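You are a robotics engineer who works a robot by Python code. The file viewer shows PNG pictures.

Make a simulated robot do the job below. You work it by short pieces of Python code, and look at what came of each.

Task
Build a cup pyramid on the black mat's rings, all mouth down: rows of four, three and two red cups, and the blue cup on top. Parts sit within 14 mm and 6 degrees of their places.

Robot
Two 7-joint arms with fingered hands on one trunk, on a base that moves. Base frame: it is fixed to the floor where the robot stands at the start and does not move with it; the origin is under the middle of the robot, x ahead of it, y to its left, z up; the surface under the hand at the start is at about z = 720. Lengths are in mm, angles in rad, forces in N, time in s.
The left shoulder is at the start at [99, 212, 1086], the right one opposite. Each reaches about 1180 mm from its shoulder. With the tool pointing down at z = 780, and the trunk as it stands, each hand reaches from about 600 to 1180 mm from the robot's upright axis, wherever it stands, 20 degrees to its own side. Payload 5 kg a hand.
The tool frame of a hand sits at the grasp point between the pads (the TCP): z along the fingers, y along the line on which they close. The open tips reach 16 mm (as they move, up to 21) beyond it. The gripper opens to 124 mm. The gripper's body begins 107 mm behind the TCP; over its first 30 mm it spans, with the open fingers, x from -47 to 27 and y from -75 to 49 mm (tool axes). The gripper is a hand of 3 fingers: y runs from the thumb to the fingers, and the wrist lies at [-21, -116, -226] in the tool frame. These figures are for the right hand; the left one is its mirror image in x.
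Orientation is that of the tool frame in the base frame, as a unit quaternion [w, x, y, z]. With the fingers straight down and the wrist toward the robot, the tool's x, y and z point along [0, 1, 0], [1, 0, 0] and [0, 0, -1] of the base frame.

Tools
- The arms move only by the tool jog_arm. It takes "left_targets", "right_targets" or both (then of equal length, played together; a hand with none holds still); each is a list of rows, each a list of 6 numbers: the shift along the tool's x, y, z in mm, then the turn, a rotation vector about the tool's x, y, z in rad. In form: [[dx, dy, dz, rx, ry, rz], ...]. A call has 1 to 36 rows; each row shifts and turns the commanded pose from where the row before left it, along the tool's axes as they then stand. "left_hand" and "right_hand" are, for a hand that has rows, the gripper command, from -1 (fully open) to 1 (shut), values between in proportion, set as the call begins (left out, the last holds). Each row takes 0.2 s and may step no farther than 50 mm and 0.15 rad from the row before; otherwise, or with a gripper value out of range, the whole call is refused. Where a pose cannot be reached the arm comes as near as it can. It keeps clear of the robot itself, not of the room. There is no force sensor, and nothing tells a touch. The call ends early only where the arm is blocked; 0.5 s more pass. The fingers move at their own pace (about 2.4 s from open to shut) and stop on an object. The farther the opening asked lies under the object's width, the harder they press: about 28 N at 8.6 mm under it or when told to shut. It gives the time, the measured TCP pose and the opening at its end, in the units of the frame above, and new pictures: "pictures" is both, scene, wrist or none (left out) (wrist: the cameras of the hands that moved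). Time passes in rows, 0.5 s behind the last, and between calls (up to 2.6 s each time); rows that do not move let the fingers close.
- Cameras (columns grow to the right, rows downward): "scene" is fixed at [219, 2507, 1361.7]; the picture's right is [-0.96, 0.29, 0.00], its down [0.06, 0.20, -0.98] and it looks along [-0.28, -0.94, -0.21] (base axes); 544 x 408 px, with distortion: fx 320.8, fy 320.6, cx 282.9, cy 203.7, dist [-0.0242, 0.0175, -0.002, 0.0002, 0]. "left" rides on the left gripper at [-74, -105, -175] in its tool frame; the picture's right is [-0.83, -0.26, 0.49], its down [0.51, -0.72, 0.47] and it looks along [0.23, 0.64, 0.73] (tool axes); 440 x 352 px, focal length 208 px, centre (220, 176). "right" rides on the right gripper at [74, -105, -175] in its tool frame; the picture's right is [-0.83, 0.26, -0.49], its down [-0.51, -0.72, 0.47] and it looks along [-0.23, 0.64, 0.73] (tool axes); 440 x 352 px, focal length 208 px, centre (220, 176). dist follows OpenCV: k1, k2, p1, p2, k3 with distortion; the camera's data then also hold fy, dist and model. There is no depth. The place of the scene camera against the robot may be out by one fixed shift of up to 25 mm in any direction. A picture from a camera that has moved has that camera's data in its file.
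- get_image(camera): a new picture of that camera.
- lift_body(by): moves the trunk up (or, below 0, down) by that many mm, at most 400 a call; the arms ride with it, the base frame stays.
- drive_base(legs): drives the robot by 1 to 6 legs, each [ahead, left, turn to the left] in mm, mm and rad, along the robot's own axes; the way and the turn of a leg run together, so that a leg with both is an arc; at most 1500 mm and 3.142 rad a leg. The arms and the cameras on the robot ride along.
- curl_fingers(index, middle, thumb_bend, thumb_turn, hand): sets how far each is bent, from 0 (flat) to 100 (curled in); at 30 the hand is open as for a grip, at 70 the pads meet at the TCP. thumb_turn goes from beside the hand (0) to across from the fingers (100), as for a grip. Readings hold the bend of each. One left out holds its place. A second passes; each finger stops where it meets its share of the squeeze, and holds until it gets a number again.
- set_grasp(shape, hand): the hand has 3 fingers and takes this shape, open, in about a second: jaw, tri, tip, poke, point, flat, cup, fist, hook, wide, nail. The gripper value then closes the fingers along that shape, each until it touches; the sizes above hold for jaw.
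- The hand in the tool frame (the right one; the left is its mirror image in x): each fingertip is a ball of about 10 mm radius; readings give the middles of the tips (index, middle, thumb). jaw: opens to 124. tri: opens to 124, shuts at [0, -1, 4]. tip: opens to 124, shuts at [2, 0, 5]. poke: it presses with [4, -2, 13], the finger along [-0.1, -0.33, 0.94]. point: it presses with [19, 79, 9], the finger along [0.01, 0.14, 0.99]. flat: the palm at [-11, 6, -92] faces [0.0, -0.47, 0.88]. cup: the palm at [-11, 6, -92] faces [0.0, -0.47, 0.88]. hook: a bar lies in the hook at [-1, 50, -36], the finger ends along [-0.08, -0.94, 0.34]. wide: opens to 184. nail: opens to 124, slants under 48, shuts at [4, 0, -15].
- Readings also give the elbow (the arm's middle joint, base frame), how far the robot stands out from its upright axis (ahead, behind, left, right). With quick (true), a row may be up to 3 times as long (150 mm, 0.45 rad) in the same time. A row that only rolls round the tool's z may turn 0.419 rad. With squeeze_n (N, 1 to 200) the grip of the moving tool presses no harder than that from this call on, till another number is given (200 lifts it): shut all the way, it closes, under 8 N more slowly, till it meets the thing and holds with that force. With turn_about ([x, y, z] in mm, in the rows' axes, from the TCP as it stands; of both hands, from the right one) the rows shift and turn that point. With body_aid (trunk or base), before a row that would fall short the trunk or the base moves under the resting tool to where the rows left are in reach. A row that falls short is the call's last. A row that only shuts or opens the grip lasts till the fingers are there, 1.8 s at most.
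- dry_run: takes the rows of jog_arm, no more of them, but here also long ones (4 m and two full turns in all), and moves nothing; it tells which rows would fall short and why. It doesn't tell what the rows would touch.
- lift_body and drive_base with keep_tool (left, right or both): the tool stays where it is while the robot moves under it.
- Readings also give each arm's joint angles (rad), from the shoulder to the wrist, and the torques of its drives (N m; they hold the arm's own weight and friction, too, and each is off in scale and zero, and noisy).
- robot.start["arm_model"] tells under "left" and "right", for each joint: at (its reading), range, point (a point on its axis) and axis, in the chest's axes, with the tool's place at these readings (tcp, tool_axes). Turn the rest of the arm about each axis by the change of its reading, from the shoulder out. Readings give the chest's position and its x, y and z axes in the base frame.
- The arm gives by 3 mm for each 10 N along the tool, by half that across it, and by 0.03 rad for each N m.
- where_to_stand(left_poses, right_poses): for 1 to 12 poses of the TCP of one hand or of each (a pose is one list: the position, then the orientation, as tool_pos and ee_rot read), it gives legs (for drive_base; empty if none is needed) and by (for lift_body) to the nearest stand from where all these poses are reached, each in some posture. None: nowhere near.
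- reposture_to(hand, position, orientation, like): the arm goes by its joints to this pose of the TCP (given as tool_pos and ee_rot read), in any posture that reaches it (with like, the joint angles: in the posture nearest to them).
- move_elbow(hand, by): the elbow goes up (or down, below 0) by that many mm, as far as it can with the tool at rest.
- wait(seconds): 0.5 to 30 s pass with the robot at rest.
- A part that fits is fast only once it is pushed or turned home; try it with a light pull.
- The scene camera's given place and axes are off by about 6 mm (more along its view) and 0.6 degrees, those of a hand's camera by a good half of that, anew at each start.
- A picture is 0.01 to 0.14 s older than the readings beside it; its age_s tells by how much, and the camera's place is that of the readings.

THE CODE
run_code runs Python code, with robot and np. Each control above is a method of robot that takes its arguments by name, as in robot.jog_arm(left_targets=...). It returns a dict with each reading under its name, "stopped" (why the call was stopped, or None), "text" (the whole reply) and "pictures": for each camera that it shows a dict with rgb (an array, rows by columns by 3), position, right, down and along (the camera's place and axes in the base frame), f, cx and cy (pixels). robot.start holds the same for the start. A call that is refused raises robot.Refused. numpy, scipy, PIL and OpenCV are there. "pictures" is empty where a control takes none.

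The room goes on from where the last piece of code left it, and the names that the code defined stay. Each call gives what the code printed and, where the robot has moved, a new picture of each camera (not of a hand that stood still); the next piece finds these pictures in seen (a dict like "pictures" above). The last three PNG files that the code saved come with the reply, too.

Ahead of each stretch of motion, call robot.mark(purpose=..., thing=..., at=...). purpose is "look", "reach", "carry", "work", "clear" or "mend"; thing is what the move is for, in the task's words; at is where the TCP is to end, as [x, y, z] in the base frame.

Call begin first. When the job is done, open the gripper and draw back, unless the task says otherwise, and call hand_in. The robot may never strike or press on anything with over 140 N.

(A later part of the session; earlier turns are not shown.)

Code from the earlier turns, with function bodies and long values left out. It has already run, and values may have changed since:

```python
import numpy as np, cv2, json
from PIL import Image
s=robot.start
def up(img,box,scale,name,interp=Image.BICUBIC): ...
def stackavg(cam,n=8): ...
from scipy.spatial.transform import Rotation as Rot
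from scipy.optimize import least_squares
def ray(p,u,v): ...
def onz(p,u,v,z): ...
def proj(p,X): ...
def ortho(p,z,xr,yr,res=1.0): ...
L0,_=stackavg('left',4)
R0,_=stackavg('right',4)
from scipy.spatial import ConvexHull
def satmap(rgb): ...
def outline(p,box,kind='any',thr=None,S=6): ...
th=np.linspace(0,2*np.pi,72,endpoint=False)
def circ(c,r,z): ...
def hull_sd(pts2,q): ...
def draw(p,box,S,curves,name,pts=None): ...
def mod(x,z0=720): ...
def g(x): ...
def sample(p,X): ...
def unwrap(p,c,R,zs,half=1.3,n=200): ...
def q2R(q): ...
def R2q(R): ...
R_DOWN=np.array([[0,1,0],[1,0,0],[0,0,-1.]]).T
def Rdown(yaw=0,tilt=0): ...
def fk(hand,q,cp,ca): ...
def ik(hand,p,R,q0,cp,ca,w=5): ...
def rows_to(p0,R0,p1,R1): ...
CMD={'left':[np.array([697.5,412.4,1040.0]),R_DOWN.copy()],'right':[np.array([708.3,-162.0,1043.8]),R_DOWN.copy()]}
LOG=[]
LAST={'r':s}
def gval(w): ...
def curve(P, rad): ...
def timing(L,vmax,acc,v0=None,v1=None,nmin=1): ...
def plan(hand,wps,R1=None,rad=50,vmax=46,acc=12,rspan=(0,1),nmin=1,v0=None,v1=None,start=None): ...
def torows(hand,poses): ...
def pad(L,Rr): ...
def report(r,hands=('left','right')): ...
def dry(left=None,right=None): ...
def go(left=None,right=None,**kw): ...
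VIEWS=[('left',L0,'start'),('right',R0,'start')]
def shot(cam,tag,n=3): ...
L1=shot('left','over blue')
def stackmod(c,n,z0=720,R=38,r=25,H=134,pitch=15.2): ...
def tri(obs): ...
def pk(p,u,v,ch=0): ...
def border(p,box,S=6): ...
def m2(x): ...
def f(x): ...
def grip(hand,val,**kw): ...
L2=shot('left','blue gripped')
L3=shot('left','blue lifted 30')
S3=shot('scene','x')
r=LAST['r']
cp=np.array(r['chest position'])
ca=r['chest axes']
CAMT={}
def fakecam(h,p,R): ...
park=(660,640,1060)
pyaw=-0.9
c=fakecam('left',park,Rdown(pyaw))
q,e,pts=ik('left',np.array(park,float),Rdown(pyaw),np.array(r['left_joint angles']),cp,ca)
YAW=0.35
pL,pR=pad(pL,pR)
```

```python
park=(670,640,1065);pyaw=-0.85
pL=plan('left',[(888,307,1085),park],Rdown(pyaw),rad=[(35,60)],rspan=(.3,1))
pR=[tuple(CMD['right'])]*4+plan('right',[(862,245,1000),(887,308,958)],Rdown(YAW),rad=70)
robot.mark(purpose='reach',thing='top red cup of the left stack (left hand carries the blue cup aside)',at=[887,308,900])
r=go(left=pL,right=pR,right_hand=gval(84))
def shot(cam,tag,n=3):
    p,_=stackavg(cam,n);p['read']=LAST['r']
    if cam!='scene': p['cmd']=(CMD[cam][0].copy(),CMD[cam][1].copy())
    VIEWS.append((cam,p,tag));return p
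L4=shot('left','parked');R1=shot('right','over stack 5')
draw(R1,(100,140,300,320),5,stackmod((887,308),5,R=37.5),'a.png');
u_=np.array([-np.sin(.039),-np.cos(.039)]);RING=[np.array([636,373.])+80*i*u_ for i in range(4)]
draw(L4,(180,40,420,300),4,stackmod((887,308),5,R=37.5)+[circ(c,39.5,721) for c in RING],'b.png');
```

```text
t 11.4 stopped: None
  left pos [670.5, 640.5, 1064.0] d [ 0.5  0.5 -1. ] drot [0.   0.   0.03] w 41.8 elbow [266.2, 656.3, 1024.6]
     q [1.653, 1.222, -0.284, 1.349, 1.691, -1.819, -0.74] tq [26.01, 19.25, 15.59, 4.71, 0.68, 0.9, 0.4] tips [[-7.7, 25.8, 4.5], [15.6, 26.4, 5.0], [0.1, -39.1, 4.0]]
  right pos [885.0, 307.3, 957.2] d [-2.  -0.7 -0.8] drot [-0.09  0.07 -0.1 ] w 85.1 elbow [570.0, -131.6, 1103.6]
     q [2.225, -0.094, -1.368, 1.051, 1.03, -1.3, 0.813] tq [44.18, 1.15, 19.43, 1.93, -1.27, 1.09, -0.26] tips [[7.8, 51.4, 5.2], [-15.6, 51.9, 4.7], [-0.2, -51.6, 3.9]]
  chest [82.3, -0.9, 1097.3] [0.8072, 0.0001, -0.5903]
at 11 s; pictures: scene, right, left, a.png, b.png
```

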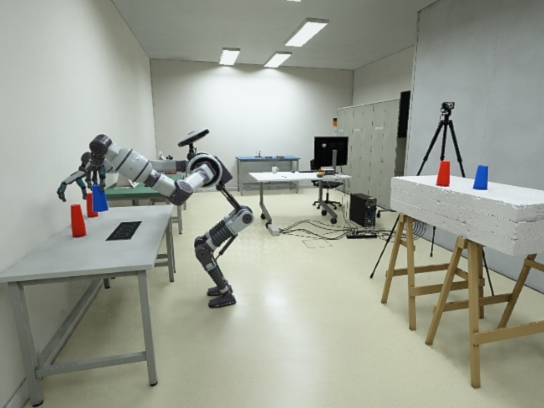

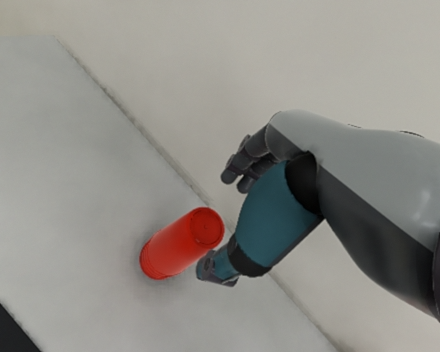

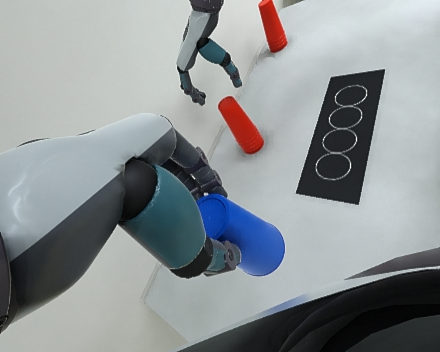

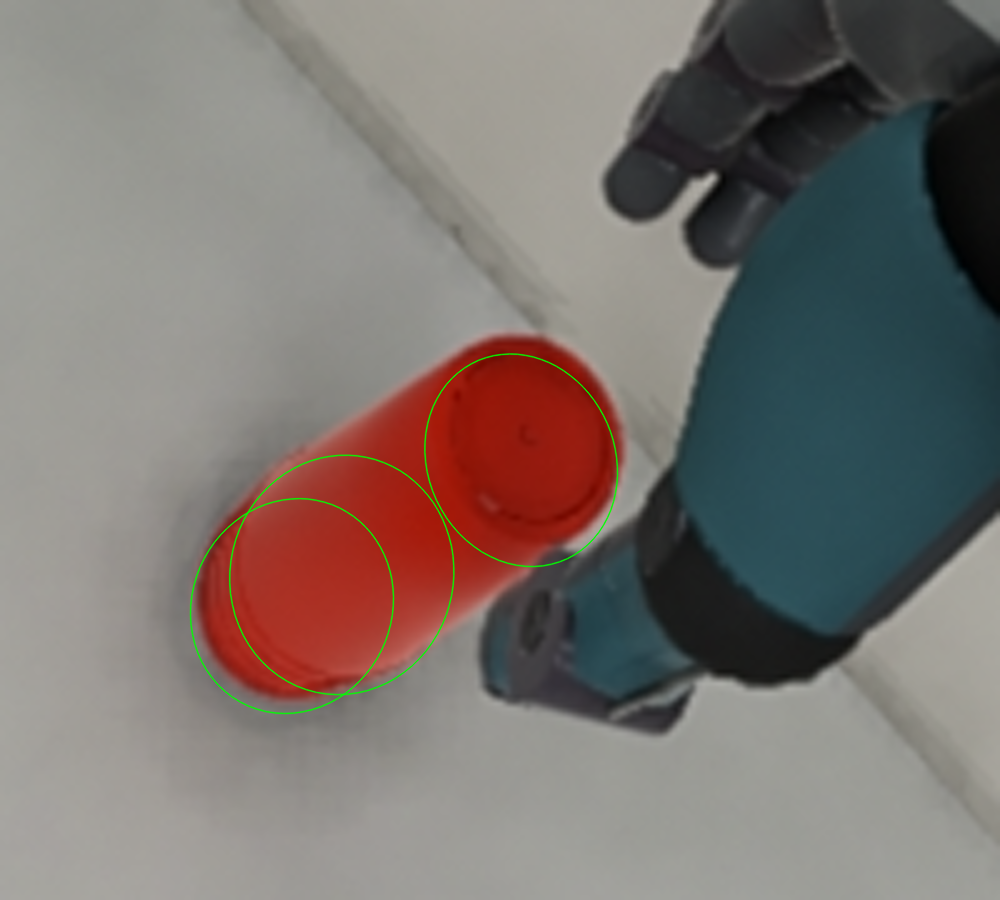

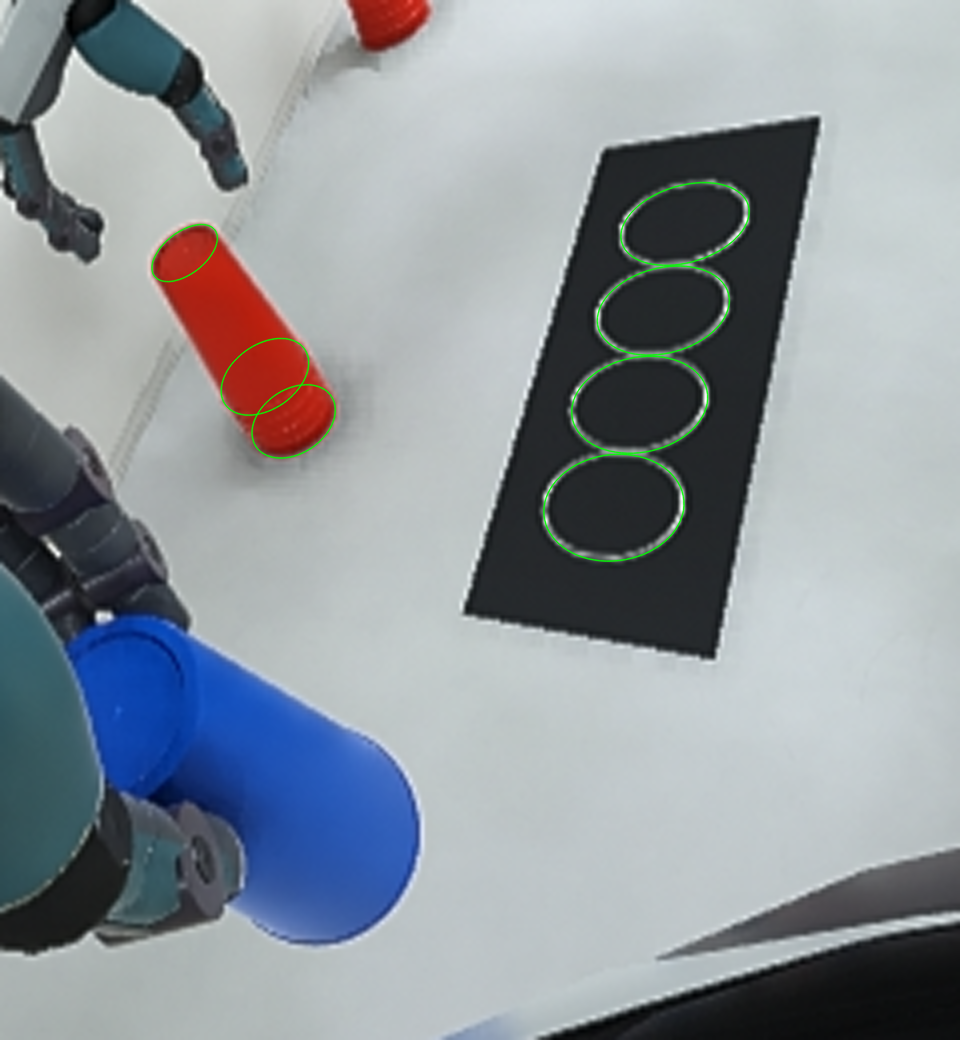

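```python
L0['cmd']=(np.array([697.5,412.4,1040.0]),R_DOWN.copy());R0['cmd']=(np.array([708.3,-162.0,1043.8]),R_DOWN.copy())
L1['cmd']=(np.array([889,307,975.]),R_DOWN.copy())
L2['cmd']=(np.array([889.5,306.5,914]),R_DOWN.copy());L3['cmd']=(np.array([889.5,306.5,944]),R_DOWN.copy())
for h,p,tag in VIEWS:
    if h!='scene':
        p['hand']=h
        c,R=p['cmd'];A=R.T@np.array([p['right'],p['down'],p['along']]).T
        print(h,tag,R.T@(p['position']-c),np.degrees(Rot.from_matrix(A@CAMT[h][1].T).as_rotvec()))
CAMT={'left':(np.array([-74.,-105,-175]),CAMT['left'][1]),'right':(np.array([74.,-105,-175]),CAMT['right'][1])}
def basepose(p):
    # blend commanded pose, read pose and the picture's own pose
    h=p['hand'];c,R=p['cmd'];t,A=CAMT[h]
    rd=p['read'] if 'read' in p else s
    Rp=np.array([p['right'],p['down'],p['along']]).T@A.T
    Rp=Rot.from_matrix(Rp).as_matrix()
    p1=p['position']-Rp@t
    pos=0.6*c+0.2*p1+0.2*np.array(rd[h+'_tool_pos'])
    rv=Rot.from_matrix(Rp@R.T).as_rotvec()*0.4
    return pos,Rot.from_rotvec(rv).as_matrix()@R
def mkcam(h,pose,he,dv=np.zeros(6)):
    pos,R=pose;t,A=CAMT[h]
    R=Rot.from_rotvec(np.radians(dv[3:])).as_matrix()@R;pos=pos+dv[:3]
    A=R@Rot.from_rotvec(np.radians(he[3:6])).as_matrix()@A
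    return dict(position=pos+R@(t+he[:3]),right=A[:,0],down=A[:,1],along=A[:,2],f=207.6,cx=220+(he[6] if len(he)>6 else 0),cy=176+(he[6] if len(he)>6 else 0))
def prof(img,pts,nrm,ts):
    q=(pts[:,None,:]+ts[None,:,None]*nrm[:,None,:]).astype(np.float32)
    return cv2.remap(img.astype(np.float32),q[...,0],q[...,1],cv2.INTER_CUBIC,borderMode=cv2.BORDER_REPLICATE)
def resample(poly,step=1.5):
    poly=np.vstack([poly,poly[:1]]);sa=np.r_[0,np.cumsum(np.linalg.norm(np.diff(poly,axis=0),axis=1))]
    x=np.arange(0,sa[-1],step);f_=lambda x:np.stack([np.interp(x%sa[-1],sa,poly[:,k]) for k in range(2)],-1)
    P_=f_(x);T=f_(x+.4)-f_(x-.4);T/=np.linalg.norm(T,axis=1,keepdims=True)
    N=np.stack([T[:,1],-T[:,0]],-1)
    if np.sum((P_-P_.mean(0))*N)<0:N=-N
    return P_,N
def inimg(P_,m=3): return (P_[:,0]>m)&(P_[:,0]<439-m)&(P_[:,1]>m)&(P_[:,1]<351-m)
def colormap(p,kind):
    f=p['rgb'].astype(np.float32)
    return {'red':f[...,0]-f[...,1],'blue':f[...,2]-f[...,0],'any':np.maximum(f[...,0],f[...,2])-f[...,1],'dark':255-f.mean(-1)}[kind]
def edges(p,P_,N,kind='red',w=3.0,mincon=45,maxout=25,minoutlum=0):
    ts=np.arange(-w-2,w+2.01,.25);pr=prof(colormap(p,kind),P_,N,ts);lum=prof(p['rgb'].mean(-1),P_,N,ts);out=[]
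    for i in range(len(P_)):
        g=-np.gradient(pr[i]);k=8+np.argmax(g[8:-8])
        hi=pr[i][k-7];lo=pr[i][k+8]
        if hi-lo<mincon or lo>maxout or lum[i][k+8]<minoutlum: continue
        seg=pr[i][k-7:k+9];m=(hi+lo)/2;j=np.nonzero((seg[:-1]>=m)&(seg[1:]<m))[0]
        if len(j)!=1: continue
        j=j[0];t=ts[k-7+j]+.25*(seg[j]-m)/(seg[j]-seg[j+1]);out.append(P_[i]+t*N[i])
    out=np.array(out).reshape(-1,2);return out[inimg(out)]
def ridge(p,P_,N,w=2.0):
    ts=np.arange(-w-1,w+1.01,.25);pr=prof(p['rgb'][...,1],P_,N,ts);out=[]
    for i in range(len(P_)):
        k=np.argmax(pr[i])
        if k<4 or k>len(ts)-5 or pr[i][k]<90 or max(pr[i][0],pr[i][-1])>70: continue
        wv=np.clip(pr[i]-(pr[i][k]+35)/2,0,None);out.append(P_[i]+(wv@ts/wv.sum())*N[i])
    out=np.array(out).reshape(-1,2);return out[inimg(out)]
G=dict(z0=720.,tm=1.5,mx=631.3,my=253.,myaw=-.039,rp=80.,rr=39.5,ml=420.,mw=140.,R=37.5,Rw=35.5,r=25.,H=134.,pitch=15.2,ax=889.,ay=307.5,bx=887.,by=308.,cx=945.,cy=-209.)
def ringc(G,i): return np.array([G['mx'],G['my']])+(i-1.5)*G['rp']*np.array([np.sin(G['myaw']),-np.cos(G['myaw'])])
def matc(G):
    u=np.array([np.sin(G['myaw']),-np.cos(G['myaw'])]);v=np.array([-u[1],u[0]]);c=np.array([G['mx'],G['my']])
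    return np.array([np.r_[c+a*u*G['ml']/2+b*v*G['mw']/2,G['z0']+G['tm']] for a,b in ((1,1),(1,-1),(-1,-1),(-1,1))])
def cupparts(G,c,zb,n=1,tilt=(0,0)):
    zt=zb+(n-1)*G['pitch']
    A=np.vstack([circ(c,G['R'],zb+1),circ(c,G['R'],zt+2)]);B=np.vstack([circ(c,G['Rw'],zt+3),circ(c,G['r'],zt+G['H']-.5)])
    for X in (A,B):
        d=X[:,:2]-np.array(c[:2]);hh=X[:,2]-zb
        X[:,0]+=tilt[0]*hh;X[:,1]+=tilt[1]*hh;X[:,2]-=d@np.array(tilt)
    return [A,B]
def sd_union(cam,parts,q): return np.min([hull_sd(proj(cam,X),q) for X in parts],0)
def sil(cam,parts,step=1.5):
    Ps=[];Ns=[]
    for i,X in enumerate(parts):
        uv=proj(cam,X);P_,N=resample(uv[ConvexHull(uv).vertices],step)
        k=inimg(P_)
        for j,Y in enumerate(parts):
            if j!=i: k&=hull_sd(proj(cam,Y),P_)>0
        Ps.append(P_[k]);Ns.append(N[k])
    return np.vstack(Ps),np.vstack(Ns)
def geom(G,o):
    k=o[0]
    if k=='ring': return [circ(ringc(G,o[1]),G['rr'],G['z0']+G['tm'])]
    if k=='mat': return [matc(G)]
    if k=='stack': return cupparts(G,(G[o[1]+'x'],G[o[1]+'y']),G['z0'],o[2])
def measure(p,cam,G,o,w=3.):
    P_,N=sil(cam,geom(G,o))
    if len(P_)==0: return P_
    if o[0]=='ring':
        k=np.ones(len(P_),bool)
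        for j in (o[1]-1,o[1]+1):
            if 0<=j<4: k&=hull_sd(proj(cam,geom(G,('ring',j))[0]),P_)>3.5
        return ridge(p,P_[k],N[k])
    if o[0]=='mat': return edges(p,P_,N,'dark',w,80,140)
    return edges(p,P_,N,'any' if o[2]==6 else 'red',w,minoutlum=110)
HE={'left':np.zeros(7),'right':np.zeros(7)}
rings=[('ring',i) for i in range(4)]
OBS=[(L0,rings+[('mat',),('stack','a',6)]),(L1,[('stack','a',6)]),(L4,rings+[('mat',),('stack','b',5),('stack','c',4)]),(R0,[('mat',),('stack','c',4),('stack','a',6)]),(R1,[('stack','b',5),('mat',)])]
def bundle(OBS,G,HE,iters=3,fixed=()):
    keys=[k for k in G if k not in fixed];G0=dict(G)
    for p,_ in OBS:
        p['bp']=basepose(p);p.setdefault('dv',np.zeros(6))
    for it in range(iters):
        M=[[measure(p,mkcam(p['hand'],p['bp'],HE[p['hand']],p['dv']),G,o,w=5. if it==0 else 2.) for o in os] for p,os in OBS]
        def unpack(x):
            g=dict(G);g.update(zip(keys,x[:len(keys)]));y=x[len(keys):]
            return g,{'left':y[:7],'right':y[7:14]},y[14:].reshape(-1,6)
        def f(x,data=False):
            g,he,dv=unpack(x);res=[]
            for (p,os),ms,d in zip(OBS,M,dv):
                cam=mkcam(p['hand'],p['bp'],he[p['hand']],d)
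                for o,q in zip(os,ms):
                    if len(q)<5: continue
                    e=sd_union(cam,geom(g,o),q)
                    if data: print('  ',p['hand'],o,len(q),'mean %.2f sd %.2f'%(np.median(e),e.std()))
                    e=e/.3;e=np.sign(e)*np.sqrt(2*(np.sqrt(1+e*e)-1))
                    res.append(e*min(1,np.sqrt(25/len(q))))
            for h in he: res.append((he[h]-[0,0,0,0,0,0,-.25])/[2.2,2.2,2.2,.25,.25,.25,.3])
            res.append((dv/[.6,.6,.6,.08,.08,.08]).ravel())
            res.append([(g['z0']-720)/4,(g['tm']-1.5)/1,(g['pitch']-15.2)/.5]+[(g[k]-G0[k])/50 for k in keys])
            return np.concatenate(res)
        x0=np.r_[[G[k] for k in keys],HE['left'],HE['right'],np.concatenate([p['dv'] for p,_ in OBS])]
        o=least_squares(f,x0,x_scale='jac',max_nfev=12)
        G,HE,dv=unpack(o.x)
        for (p,_),d in zip(OBS,dv): p['dv']=d
    f(o.x,True);sg=np.sqrt(np.diag(np.linalg.inv(o.jac.T@o.jac)))
    print({k:'%.2f±%.2f'%(G[k],e) for k,e in zip(keys,sg)},G['myaw']);print(HE,sg[len(keys):len(keys)+14]);print(dv)
    return G,HE,M
G,HE,M=bundle(OBS,G,HE)
def camof(p):
    p['bp']=basepose(p);c=mkcam(p['hand'],p['bp'],HE[p['hand']],p.get('dv',np.zeros(6)));c['rgb']=p['rgb'];return c
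def tipballs(rd,h,pose,rad=10):
    return [pose[0]+pose[1]@np.array(t) for t in rd[h+'_fingertips']]
def ballc(cam,X,rad=10):
    d=X-cam['position'];d/=np.linalg.norm(d);a=np.cross(d,[0,0,1]);a/=np.linalg.norm(a);b=np.cross(d,a)
    return X+rad*(np.outer(np.cos(th),a)+np.outer(np.sin(th),b))
def split(parts): return [X[i:i+72] for X in parts for i in range(0,len(X),72)]
tb=tipballs(LAST['r'],'right',R1['bp'])
c=camof(R1);draw(c,(100,140,300,320),5,split(geom(G,('stack','b',5)))+[ballc(c,X) for X in tb],'a.png',M[4][0])
c=camof(L4);draw(c,(170,0,320,170),6,split(geom(G,('stack','b',5))+geom(G,('stack','c',4)))+[ballc(c,X) for X in tb],'b.png',np.vstack(M[2]));
```

```text
left start [ -74.2 -105.1 -175.7] [-0.  0.  0.]
right start [  73.6 -105.  -174.2] [ 0. -0.  0.]
left over blue [ -75.2 -103.  -175.9] [ 0.03  0.08 -0.  ]
left blue gripped [ -71.5 -104.2 -175.2] [-0.03  0.03 -0.06]
left blue lifted 30 [ -73.9 -104.6 -175. ] [-0.06  0.02  0.02]
left parked [ -73.06 -105.18 -174.2 ] [-0.06 -0.02 -0.03]
right over stack 5 [  74.12 -105.05 -174.6 ] [0.08 0.08 0.11]
   left ('ring', 0) 84 mean -0.01 sd 0.11
   left ('ring', 1) 80 mean 0.03 sd 0.10
   left ('ring', 2) 69 mean 0.04 sd 0.12
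   left ('ring', 3) 10 mean 0.01 sd 0.08
   left ('mat',) 270 mean -0.03 sd 0.12
   left ('stack', 'a', 6) 132 mean 0.03 sd 0.18
   left ('stack', 'a', 6) 147 mean 0.01 sd 0.19
   left ('ring', 0) 54 mean -0.01 sd 0.14
   left ('ring', 1) 37 mean -0.02 sd 0.11
   left ('ring', 2) 35 mean -0.01 sd 0.12
   left ('ring', 3) 39 mean 0.00 sd 0.16
   left ('mat',) 252 mean 0.02 sd 0.24
   left ('stack', 'b', 5) 103 mean -0.12 sd 0.13
   left ('stack', 'c', 4) 75 mean -0.13 sd 0.17
   right ('mat',) 74 mean -0.02 sd 0.08
   right ('stack', 'c', 4) 80 mean -0.12 sd 0.20
   right ('stack', 'a', 6) 39 mean 0.05 sd 0.25
   right ('stack', 'b', 5) 134 mean 0.11 sd 0.24
   right ('mat',) 35 mean -0.01 sd 0.08
{'z0': '722.92±1.77', 'tm': '1.63±0.63', 'mx': '632.57±1.04', 'my': '256.56±1.06', 'myaw': '-0.04±0.00', 'rp': '78.79±0.15', 'rr': '38.73±0.08', 'ml': '417.83±0.78', 'mw': '138.66±0.33', 'R': '37.69±0.17', 'Rw': '36.31±0.23', 'r': '24.79±0.17', 'H': '132.27±1.17', 'pitch': '15.47±0.25', 'ax': '887.53±1.06', 'ay': '308.93±0.99', 'bx': '886.46±1.02', 'by': '309.70±1.18', 'cx': '936.61±1.63', 'cy': '-206.06±1.70'} -0.039108877313547945
{'left': array([-0.57, -0.17,  0.54, -0.21,  0.26, -0.09, -0.35]), 'right': array([-0.14, -2.82,  0.36,  0.09,  0.4 ,  0.05, -0.43])} [1.14 1.06 1.53 0.1  0.08 0.11 0.25 1.25 1.24 1.53 0.13 0.1  0.11 0.26]
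[[ 0.4  -0.03  0.13  0.01 -0.05  0.01]
 [-0.16 -0.12 -0.23  0.01  0.03  0.  ]
 [-0.09  0.25  0.05  0.01 -0.   -0.  ]
 [ 0.11  0.12  0.41  0.04 -0.03  0.  ]
 [-0.26 -0.24 -0.43 -0.01  0.03 -0.  ]]
at 11 s; pictures: a.png, b.png
```

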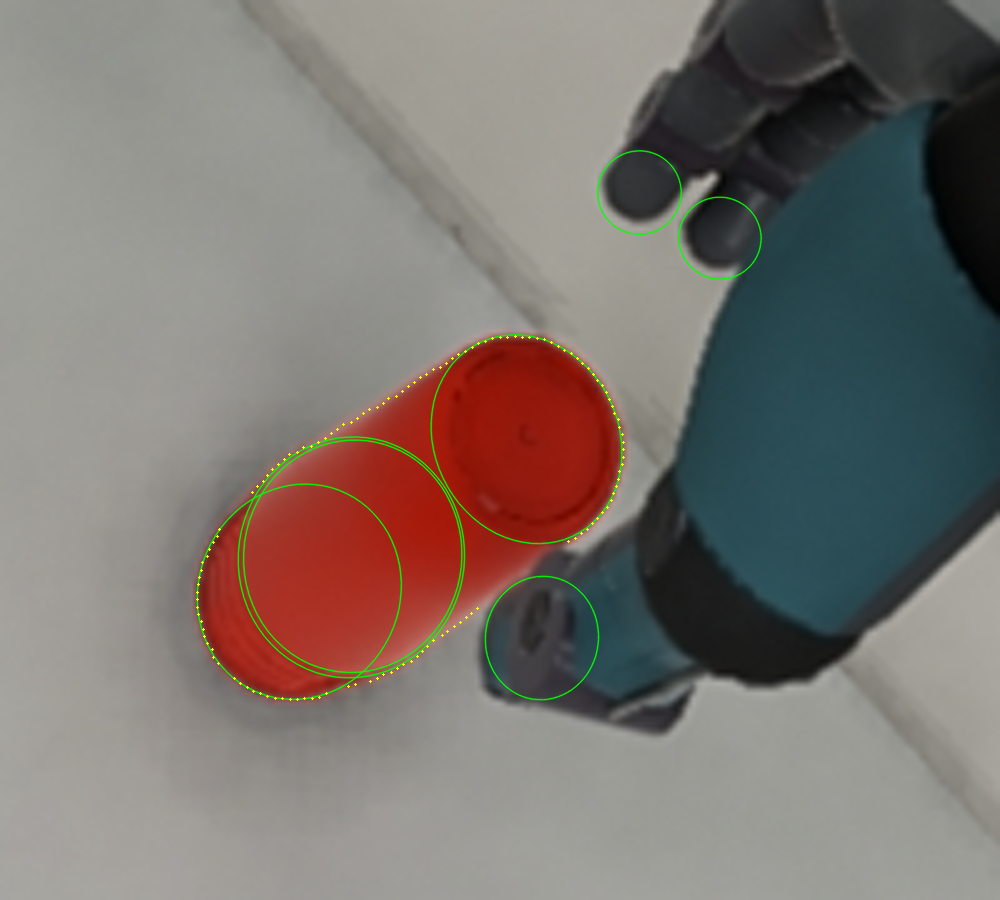

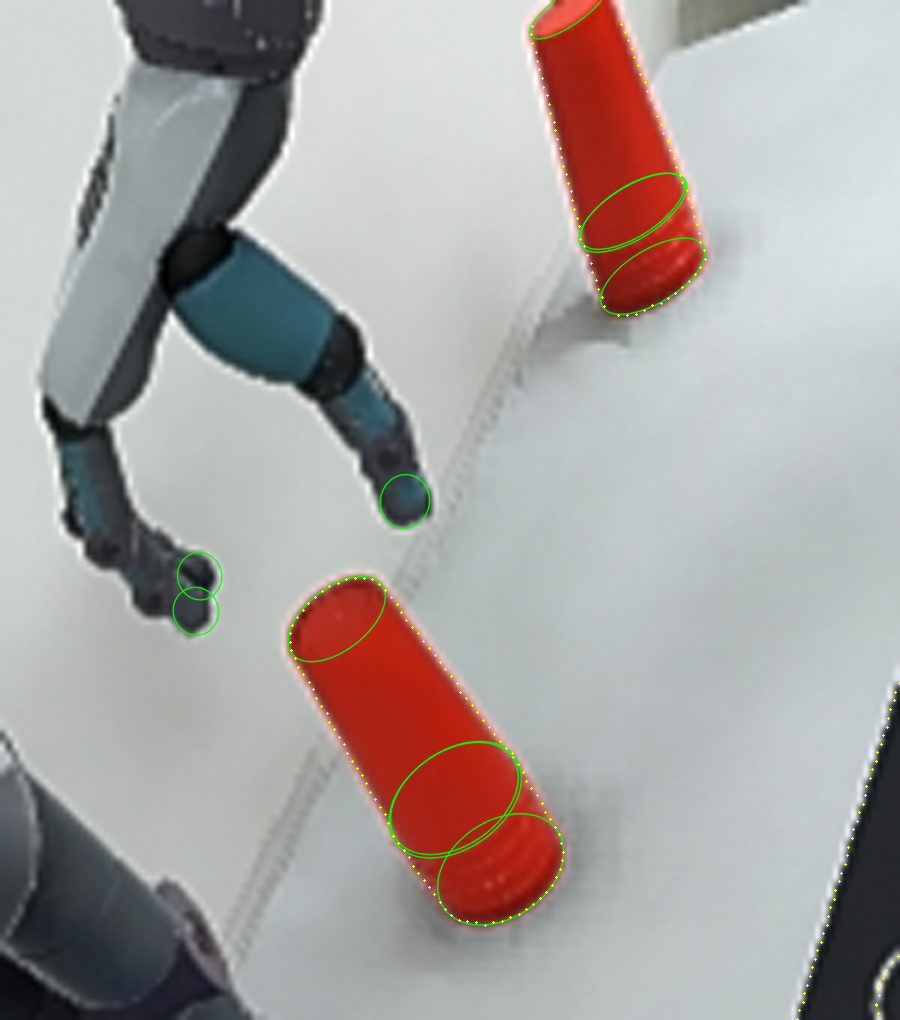

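```python
def tcp_for(c,z,R,off=(-2,1.5)):
    v=R@np.array([off[0],off[1],0]);return np.array([c[0]-v[0],c[1]-v[1],z])
RY=Rdown(YAW)
tg=tcp_for((G['bx'],G['by']),901,RY);print(tg)
r=go(right=plan('right',[tg],vmax=30),right_hand=gval(72))
r=grip('right',1,squeeze_n=8)
R2=shot('right','gripped 1');L5=shot('left','gripped 1')
def fitcup(views,x0,kind='red',n=1,prior=None,iters=3,w0=5.,maskf=None,minoutlum=0,verbose=True):
    # x = cx, cy, z of rim, tilt x, tilt y (slopes) in the base frame
    x=np.array(x0,float);cams=[camof(p) for p in views]
    prior=np.array(prior if prior is not None else [30,30,30,.2,.2])
    for it in range(iters):
        Q=[]
        for i,(p,c) in enumerate(zip(views,cams)):
            P_,N=sil(c,cupparts(G,x[:2],x[2],n,x[3:]),1.0)
            q=edges(p,P_,N,kind,w0 if it==0 else 2.,minoutlum=minoutlum) if len(P_) else P_
            if maskf is not None and len(q): q=q[maskf(i,p,c,q)]
            Q.append(q)
        def f(y):
            parts=cupparts(G,y[:2],y[2],n,y[3:]);res=[]
            for c,q in zip(cams,Q):
                if len(q)<5: continue
                e=sd_union(c,parts,q)/.25;res.append(np.sign(e)*np.sqrt(np.log1p(e*e)*(1 if it else 3))*min(1,np.sqrt(25/len(q))))
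            return np.concatenate(res+[(y-x0)/prior])
        if it==0:
            def f0(y):
                parts=cupparts(G,y[:2],y[2],n,y[3:])
                return np.concatenate([sd_union(c,parts,q) for c,q in zip(cams,Q) if len(q)>=5]+[(y-x0)/prior])
            x=least_squares(f0,x,loss='soft_l1',f_scale=.5,x_scale=[1,1,1,.01,.01]).x
        else:
            o=least_squares(f,x,x_scale=[1,1,1,.01,.01]);x=o.x
    sg=np.sqrt(np.diag(np.linalg.inv(o.jac.T@o.jac)))
    parts=cupparts(G,x[:2],x[2],n,x[3:])
    if verbose: print('cup rim',x[:3],'±',sg[:3],'tilt deg',np.degrees(x[3:]),'±',np.degrees(sg[3:]),[(len(q),round(float(np.median(np.abs(sd_union(c,parts,q)))),2)) for c,q in zip(cams,Q) if len(q)])
    return x,Q,cams
def showfit(x,Q,cams,name,n=1,extra=[],size=620):
    ims=[];parts=cupparts(G,x[:2],x[2],n,x[3:])
    for c,q in zip(cams,Q):
        uv=proj(c,np.vstack(parts));m=(uv.min(0)+uv.max(0))/2;hw=int((uv.max(0)-uv.min(0)).max()/2+22)
        x0=int(np.clip(m[0]-hw,0,440-2*hw));y0=int(np.clip(m[1]-hw,0,352-2*hw))
        im=draw(c,(x0,y0,x0+2*hw,y0+2*hw),size/(2*hw),split(parts)+extra,None,q[::2]);ims.append(cv2.resize(im,(size,size)))
    Image.fromarray(np.hstack(ims)).save(name)
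def handmask(i,p,c,q):
    # drop edge points that border on a hand (dark or teal outside), judged a few px away
    if i!=0: return np.ones(len(q),bool)
    u=q[:,0] if p['hand']=='right' else 439-q[:,0]
    return ~((u>193)&(q[:,1]>225))&~(u>222)
x,Q,cams=fitcup([R2,L5],[G['bx'],G['by'],G['z0'],0,0],n=5,prior=[30,30,1,.2,.2],maskf=handmask,minoutlum=100);showfit(x,Q,cams,'a.png',5)
xb,Q,cams=fitcup([L4],[672,643,1065-119,0,0],'blue',prior=[30,30,1,.2,.2],maskf=handmask,minoutlum=100);showfit(xb,Q,cams,'b.png')
```

```text
[884.37 311.06 901.  ]
t 12.7 stopped: None
  right pos [884.0, 310.9, 902.3] d [-0.37 -0.16  1.3 ] drot [ 0.09 -0.07 -0.1 ] w 72.0 elbow [569.4, -142.7, 1101.0]
     q [2.225, -0.079, -1.513, 1.077, 1.079, -1.192, 0.888] tq [46.45, -0.64, 18.48, -0.03, -0.87, 0.94, -0.15] tips [[8.4, 44.9, 6.0], [-15.3, 45.4, 5.4], [-0.1, -45.9, 4.3]]
  chest [83.6, 0.3, 1100.4] [0.8078, -0.0001, -0.5895]
t 14.2 stopped: None
  right pos [884.0, 310.9, 902.6] d [-0.37 -0.16  1.6 ] drot [ 0.19 -0.13 -0.1 ] w 47.9 elbow [569.4, -142.7, 1101.0]
     q [2.225, -0.079, -1.513, 1.077, 1.079, -1.192, 0.888] tq [46.88, 1.16, 18.41, 1.39, -0.84, 0.74, -0.27] tips [[7.6, 31.9, 5.6], [-14.8, 31.9, 5.4], [0.4, -36.4, 3.5]]
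  chest [83.6, 0.3, 1100.4] [0.8078, 0.0, -0.5894]
Traceback (most recent call last):
  File "code15", line 49, in <module>
    x,Q,cams=fitcup([R2,L5],[G['bx'],G['by'],G['z0'],0,0],n=5,prior=[30,30,1,.2,.2],maskf=handmask,minoutlum=100);showfit(x,Q,cams,'a.png',5)
             ~~~~~~^^^^^^^^^^^^^^^^^^^^^^^^^^^^^^^^^^^^^^^^^^^^^^^^^^^^^^^^^^^^^^^^^^^^^^^^^^^^^^^^^^^^^^^^^^^^^^
  File "code15", line 11, in fitcup
    x=np.array(x0,float);cams=[camof(p) for p in views]
                               ~~~~~^^^
  File "code14", line 129, in camof
    p['bp']=basepose(p);c=mkcam(p['hand'],p['bp'],HE[p['hand']],p.get('dv',np.zeros(6)));c['rgb']=p['rgb'];return c
            ~~~~~~~~^^^
  File "code14", line 13, in basepose
    h=p['hand'];c,R=p['cmd'];t,A=CAMT[h]
      ~^^^^^^^^
KeyError: 'hand'
at 14 s; pictures: scene, right
```

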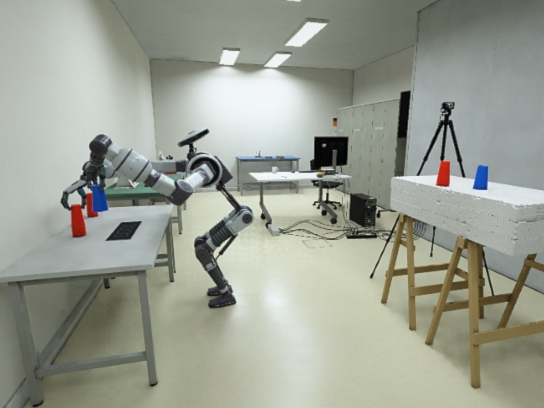

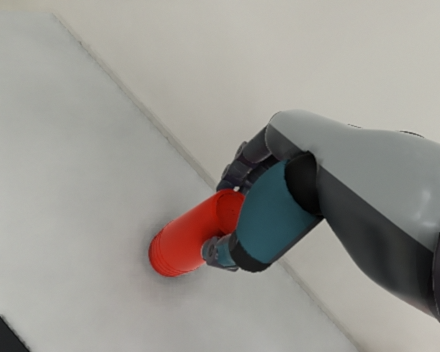

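```python
R2['hand']='right';L5['hand']='left'
def shot(cam,tag,n=3):
    p,_=stackavg(cam,n);p['read']=LAST['r'];p['hand']=cam
    if cam!='scene': p['cmd']=(CMD[cam][0].copy(),CMD[cam][1].copy())
    VIEWS.append((cam,p,tag));return p
x,Q,cams=fitcup([R2,L5],[G['bx'],G['by'],G['z0'],0,0],n=5,prior=[30,30,1,.2,.2],maskf=handmask,minoutlum=100);showfit(x,Q,cams,'a.png',5)
xb,Q,cams=fitcup([L4],[672,643,1065-119,0,0],'blue',prior=[30,30,1,.2,.2],maskf=handmask,minoutlum=100);showfit(xb,Q,cams,'b.png')
```

```text
cup rim [886.03 310.14 723.55] ± [0.22 0.21 0.47] tilt deg [-0.65 -0.05] ± [0.24 0.1 ] [(130, 0.17), (136, 0.19)]
cup rim [670.28 643.04 946.1 ] ± [0.52 0.2  0.89] tilt deg [ 1.64 -0.21] ± [2.63 0.78] [(137, 0.1)]
at 14 s; pictures: a.png, b.png
```

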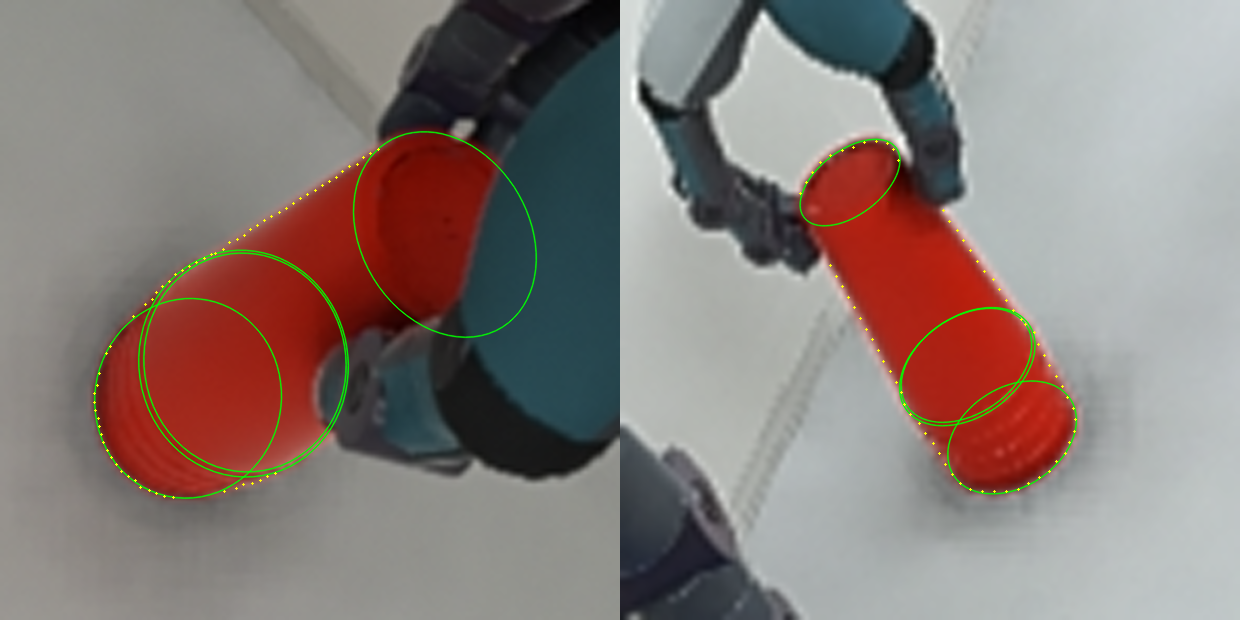

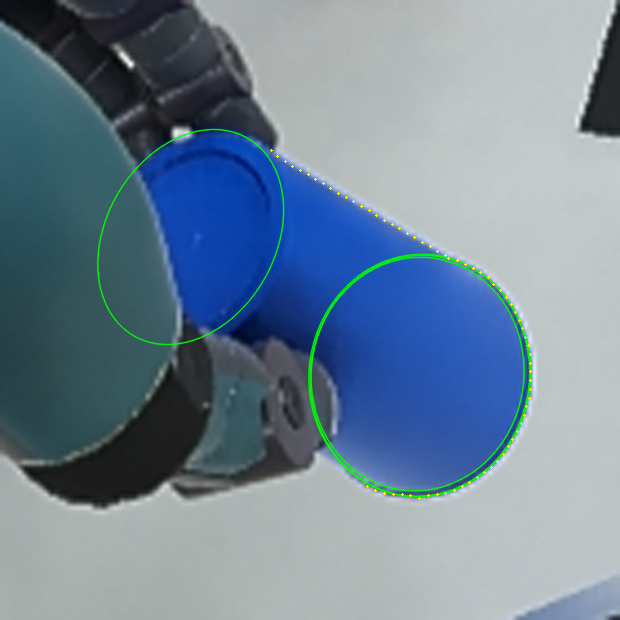

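```python
SP=80.5
def slot(row,i):
    n=4-row
    return np.array([G['mx'],G['my']])+(i-(n-1)/2)*SP*np.array([np.sin(G['myaw']),-np.cos(G['myaw'])])
PLACED={}
def dense(hand,poses,k=8):
    P_=np.array([CMD[hand][0]]+[p for p,_ in poses]);t=np.linspace(0,len(P_)-1,k*len(P_))
    return np.stack([np.interp(t,np.arange(len(P_)),P_[:,j]) for j in range(3)],-1)
def clear_cup(hand,poses,off,obst):
    # least gap between the held cup's rim and each standing cup/stack (cx,cy,zb,n)
    D=dense(hand,poses)+off;out=[]
    for (cx,cy,zb,n) in obst:
        zt=zb+(n-1)*G['pitch'];top=zt+G['H'];best=1e9
        for x,y,z in D:
            d=np.hypot(x-cx,y-cy)
            if z>top: g=np.hypot(z-top,max(0,abs(d-G['R'])-G['r'])) 
            else:
                rr=G['R'] if z<zt+3 else G['Rw']+(G['r']-G['Rw'])*(z-zt)/G['H']
                if d<15 and z<top: 
                    if d<1.0: continue
                    g=35-rr-d
                else: g=d-G['R']-rr
            best=min(best,g)
        out.append(round(best,1))
    return out
def carry(hand,dest,zclear,R1=None,zapp=60,zmid=None):
    p0=CMD[hand][0];dest=np.array(dest,float);u=dest[:2]-p0[:2];u/=np.linalg.norm(u)
    zt=zclear+32
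    wps=[np.r_[p0[:2],zt],np.r_[p0[:2]+u*95,zt-2],np.r_[dest[:2],dest[2]+zapp if zmid is None else zmid],dest]
    return plan(hand,wps,R1,rad=[(32,45),(45,60),(70,45)],v0=3,acc=11,rspan=(.3,.85))
off=np.array([886.0-884.4-.7,310.1-311.1,-116.2])
T=slot(0,0);dest=np.r_[T-off[:2],G['z0']+G['tm']+15-off[2]]
pR=carry('right',dest,G['z0']+3*G['pitch']+G['H']+8-off[2])
print(len(pR),dest,clear_cup('right',pR,off,[(886,310.1,G['z0'],4)]))
if 'every row' in dry(right=pR):
    robot.mark(purpose='carry',thing='red cup 1 to the leftmost ring',at=[float(v) for v in dest-[0,0,15]])
    r=go(right=pR)
    R3=shot('right','hover 1');L6=shot('left','hover 1')
    x,Q,cams=fitcup([R3,L6],np.r_[dest+off,0,0],maskf=handmask)
    showfit(x,Q,cams,'a.png',extra=[geom(G,o)[0] for o in rings]);print('off',x[:3]-CMD['right'][0])
```

```text
15 [636.39 378.21 855.75] [np.float64(7.7)]
every row is in reach
right fingertips at the last pose, as now bent (base frame): [[664.0, 397.0, 851.0], [672.0, 375.0, 851.0], [602.0, 365.0, 852.0]]
t 17.6 stopped: None
  right pos [636.6, 377.9, 855.5] d [ 0.21 -0.31 -0.25] drot [ 0.19 -0.13 -0.1 ] w 46.2 elbow [566.7, -122.5, 1109.4]
     q [2.253, -0.113, -1.63, 1.62, 0.974, -1.401, 1.461] tq [38.27, 1.83, 20.43, 0.26, -1.42, 0.52, -0.1] tips [[8.5, 31.1, 4.9], [-15.7, 30.9, 5.0], [1.2, -35.6, 4.4]]
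  chest [82.5, 0.7, 1097.6] [0.8075, 0.0, -0.5898]
cup rim [636.45 377.16 740.06] ± [0.26 0.18 0.59] tilt deg [0.78 0.08] ± [0.21 0.13] [(139, 0.22), (155, 0.5)]
off [   0.05   -1.05 -115.7 ]
at 18 s; pictures: scene, right, a.png
```

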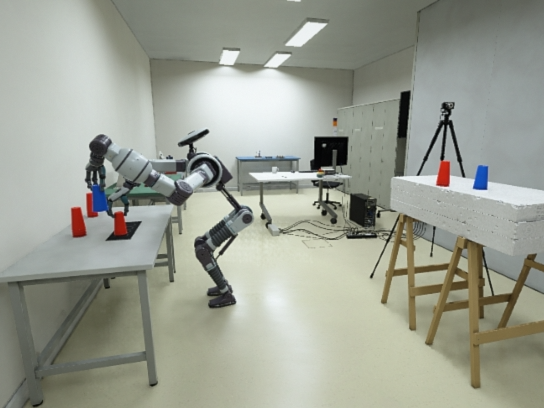

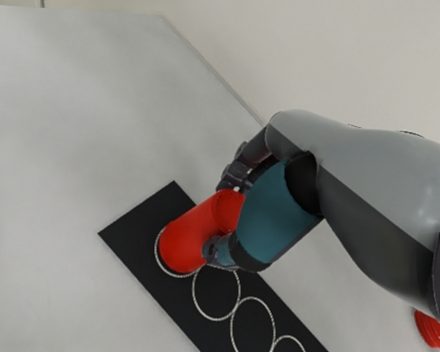

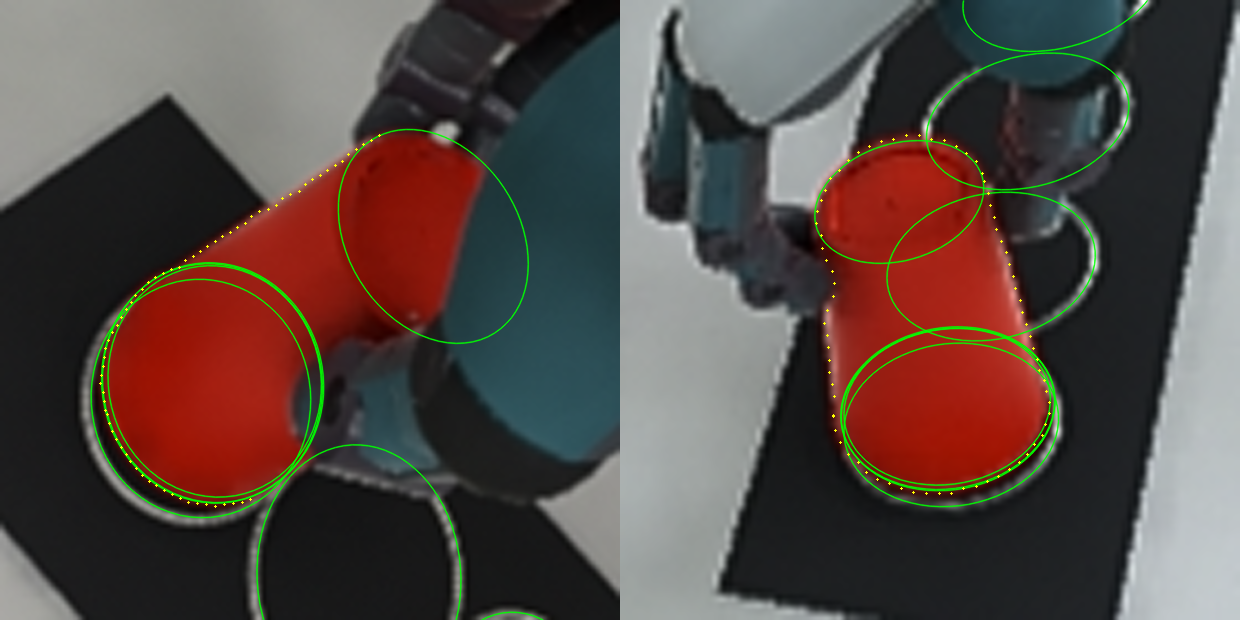

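```python
def colormap(p,kind):
    f=255*(p['rgb'].astype(np.float32)/255)**1.8
    if kind=='dark': return 255-f.mean(-1)*1.3
    return 1.5*{'red':f[...,0]-f[...,1],'blue':f[...,2]-f[...,0],'any':np.maximum(f[...,0],f[...,2])-f[...,1]}[kind]
_geom=geom
def geom(G,o):
    if o[0]=='cup':
        k=o[1];return cupparts(G,(G[k+'x'],G[k+'y']),G[k+'z'],1,(G[k+'tx']/57.3,G[k+'ty']/57.3))
    return _geom(G,o)
def measure(p,cam,G,o,w=3.):
    P_,N=sil(cam,geom(G,o))
    if len(P_)==0: return P_
    if o[0]=='ring':
        k=np.ones(len(P_),bool)
        for j in (o[1]-1,o[1]+1):
            if 0<=j<4: k&=hull_sd(proj(cam,geom(G,('ring',j))[0]),P_)>3.5
        q=ridge(p,P_[k],N[k])
        if len(q): q=q[prof(colormap(p,'red'),q,q*0,np.zeros(1))[:,0]<15]
        return q
    if o[0]=='mat': return edges(p,P_,N,'dark',w,80,190)
    q=edges(p,P_,N,'any' if (o[0]=='stack' and o[2]==6) else 'red',w,minoutlum=110 if o[0]=='stack' else 0)
    if p.get('holding') and len(q): q=q[handmask(0,p,cam,q)]
    return q
R3['holding']=True
G.update(h1x=636.5,h1y=377.2,h1z=740.,h1tx=.5,h1ty=0.)
OBS+=[(R3,rings+[('mat',),('cup','h1')]),(L6,rings+[('mat',),('cup','h1')])]
G,HE,M=bundle(OBS,G,HE)
c=camof(R3);draw(c,(90,150,330,352),4.5,[geom(G,o)[0] for o in rings]+split(geom(G,('cup','h1'))),'a.png',np.vstack(M[-2]));
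```

```text
left ('ring', 0) 84 mean 0.01 sd 0.11
   left ('ring', 1) 79 mean 0.05 sd 0.10
   left ('ring', 2) 69 mean 0.06 sd 0.12
   left ('ring', 3) 10 mean 0.01 sd 0.07
   left ('mat',) 270 mean -0.06 sd 0.12
   left ('stack', 'a', 6) 131 mean 0.07 sd 0.23
   left ('stack', 'a', 6) 126 mean -0.10 sd 0.29
   left ('ring', 0) 54 mean -0.02 sd 0.15
   left ('ring', 1) 37 mean -0.03 sd 0.12
   left ('ring', 2) 35 mean -0.02 sd 0.12
   left ('ring', 3) 40 mean 0.01 sd 0.15
   left ('mat',) 254 mean -0.04 sd 0.24
   left ('stack', 'b', 5) 101 mean 0.25 sd 0.11
   left ('stack', 'c', 4) 76 mean 0.33 sd 0.14
   right ('mat',) 73 mean -0.03 sd 0.09
   right ('stack', 'c', 4) 80 mean 0.05 sd 0.13
   right ('stack', 'a', 6) 41 mean 0.01 sd 0.20
   right ('stack', 'b', 5) 129 mean -0.04 sd 0.17
   right ('mat',) 35 mean 0.00 sd 0.12
   right ('ring', 0) 45 mean -0.03 sd 0.08
   right ('ring', 1) 68 mean -0.02 sd 0.10
   right ('ring', 2) 64 mean 0.04 sd 0.12
   right ('ring', 3) 21 mean 0.03 sd 0.06
   right ('mat',) 254 mean -0.01 sd 0.23
   right ('cup', 'h1') 90 mean -0.06 sd 0.20
   left ('ring', 0) 10 mean -0.10 sd 0.08
   left ('ring', 1) 14 mean -0.02 sd 0.10
   left ('ring', 2) 14 mean -0.04 sd 0.13
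   left ('ring', 3) 16 mean 0.00 sd 0.18
   left ('mat',) 203 mean 0.08 sd 0.47
   left ('cup', 'h1') 102 mean -0.16 sd 0.61
{'z0': '720.06±1.66', 'tm': '3.69±0.60', 'mx': '631.68±0.87', 'my': '256.27±0.90', 'myaw': '-0.04±0.00', 'rp': '79.02±0.11', 'rr': '38.83±0.06', 'ml': '419.54±0.56', 'mw': '139.69±0.23', 'R': '38.23±0.13', 'Rw': '37.45±0.18', 'r': '25.90±0.16', 'H': '135.13±0.88', 'pitch': '15.65±0.20', 'ax': '887.05±0.92', 'ay': '309.04±0.85', 'bx': '886.42±0.88', 'by': '309.31±0.98', 'cx': '935.41±1.34', 'cy': '-205.23±1.32', 'h1x': '639.00±0.86', 'h1y': '375.63±0.88', 'h1z': '736.23±1.73', 'h1tx': '-0.57±0.26', 'h1ty': '0.33±0.17'} -0.0387698446763794
{'left': array([-0.78, -0.85, -0.32, -0.1 ,  0.25, -0.06, -0.15]), 'right': array([-1.06, -2.8 ,  0.34,  0.15,  0.37,  0.03, -0.15])} [1.   0.93 1.52 0.09 0.08 0.09 0.24 1.01 1.04 1.5  0.11 0.08 0.09 0.24]
[[ 0.53  0.02 -0.17  0.04 -0.06  0.06]
 [-0.2  -0.21  0.64 -0.02  0.05  0.  ]
 [-0.13  0.3  -0.49 -0.03 -0.02 -0.03]
 [ 0.12 -0.02 -0.19  0.02 -0.01  0.06]
 [-0.48 -0.15  0.41 -0.02  0.06 -0.01]
 [ 0.19 -0.02 -0.24  0.04 -0.04 -0.05]
 [-0.03  0.08  0.05  0.02  0.01 -0.03]]
at 18 s; pictures: a.png
```

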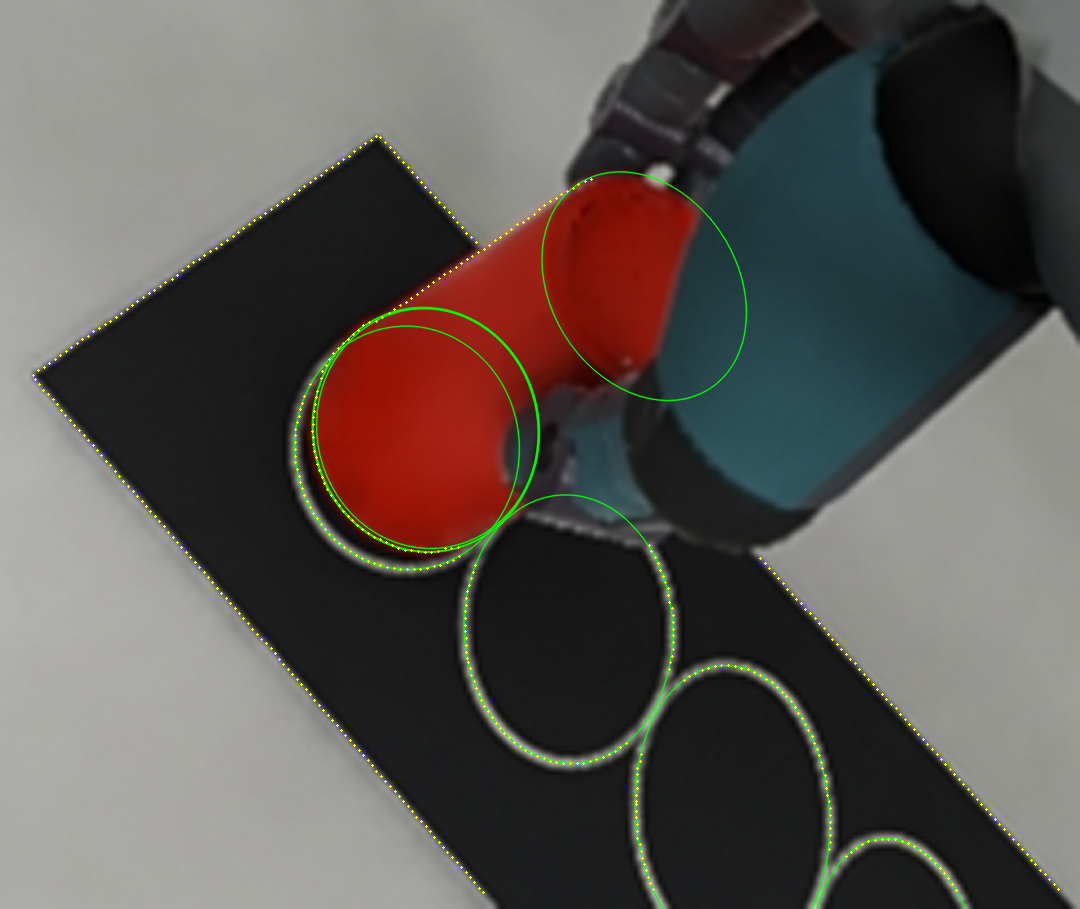

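```python
GAM=1.0
def colormap(p,kind):
    f=255*(p['rgb'].astype(np.float32)/255)**GAM
    if kind=='dark': return 255-f.mean(-1)
    return GAM**.7*{'red':f[...,0]-f[...,1],'blue':f[...,2]-f[...,0],'any':np.maximum(f[...,0],f[...,2])-f[...,1]}[kind]
for GAM in (1.0,1.15,1.3,1.45,1.6):
    out=[]
    for p in (R3,L6):
        c=camof(p);q=measure(p,c,G,('cup','h1'),2.)
        e=sd_union(c,geom(G,('cup','h1')),q);m=q.mean(0);d=(q-m)/np.linalg.norm(q-m,axis=1,keepdims=True)
        lum=prof(p['rgb'].mean(-1),q,d,np.array([4.]))[:,0]
        out.append((round(np.median(e[lum>120]),2),round(np.median(e[lum<60]),2)))
    print(GAM,np.array(out).ravel())
```

```text
1.0 [-0.39  0.18 -0.71 -0.08]
1.15 [-0.32  0.13 -0.6  -0.11]
1.3 [-0.21  0.07 -0.49 -0.13]
1.45 [-0.16 -0.01 -0.22 -0.13]
1.6 [-0.07 -0.02 -0.19 -0.18]
at 18 s; pictures: none, as the robot has not moved
```

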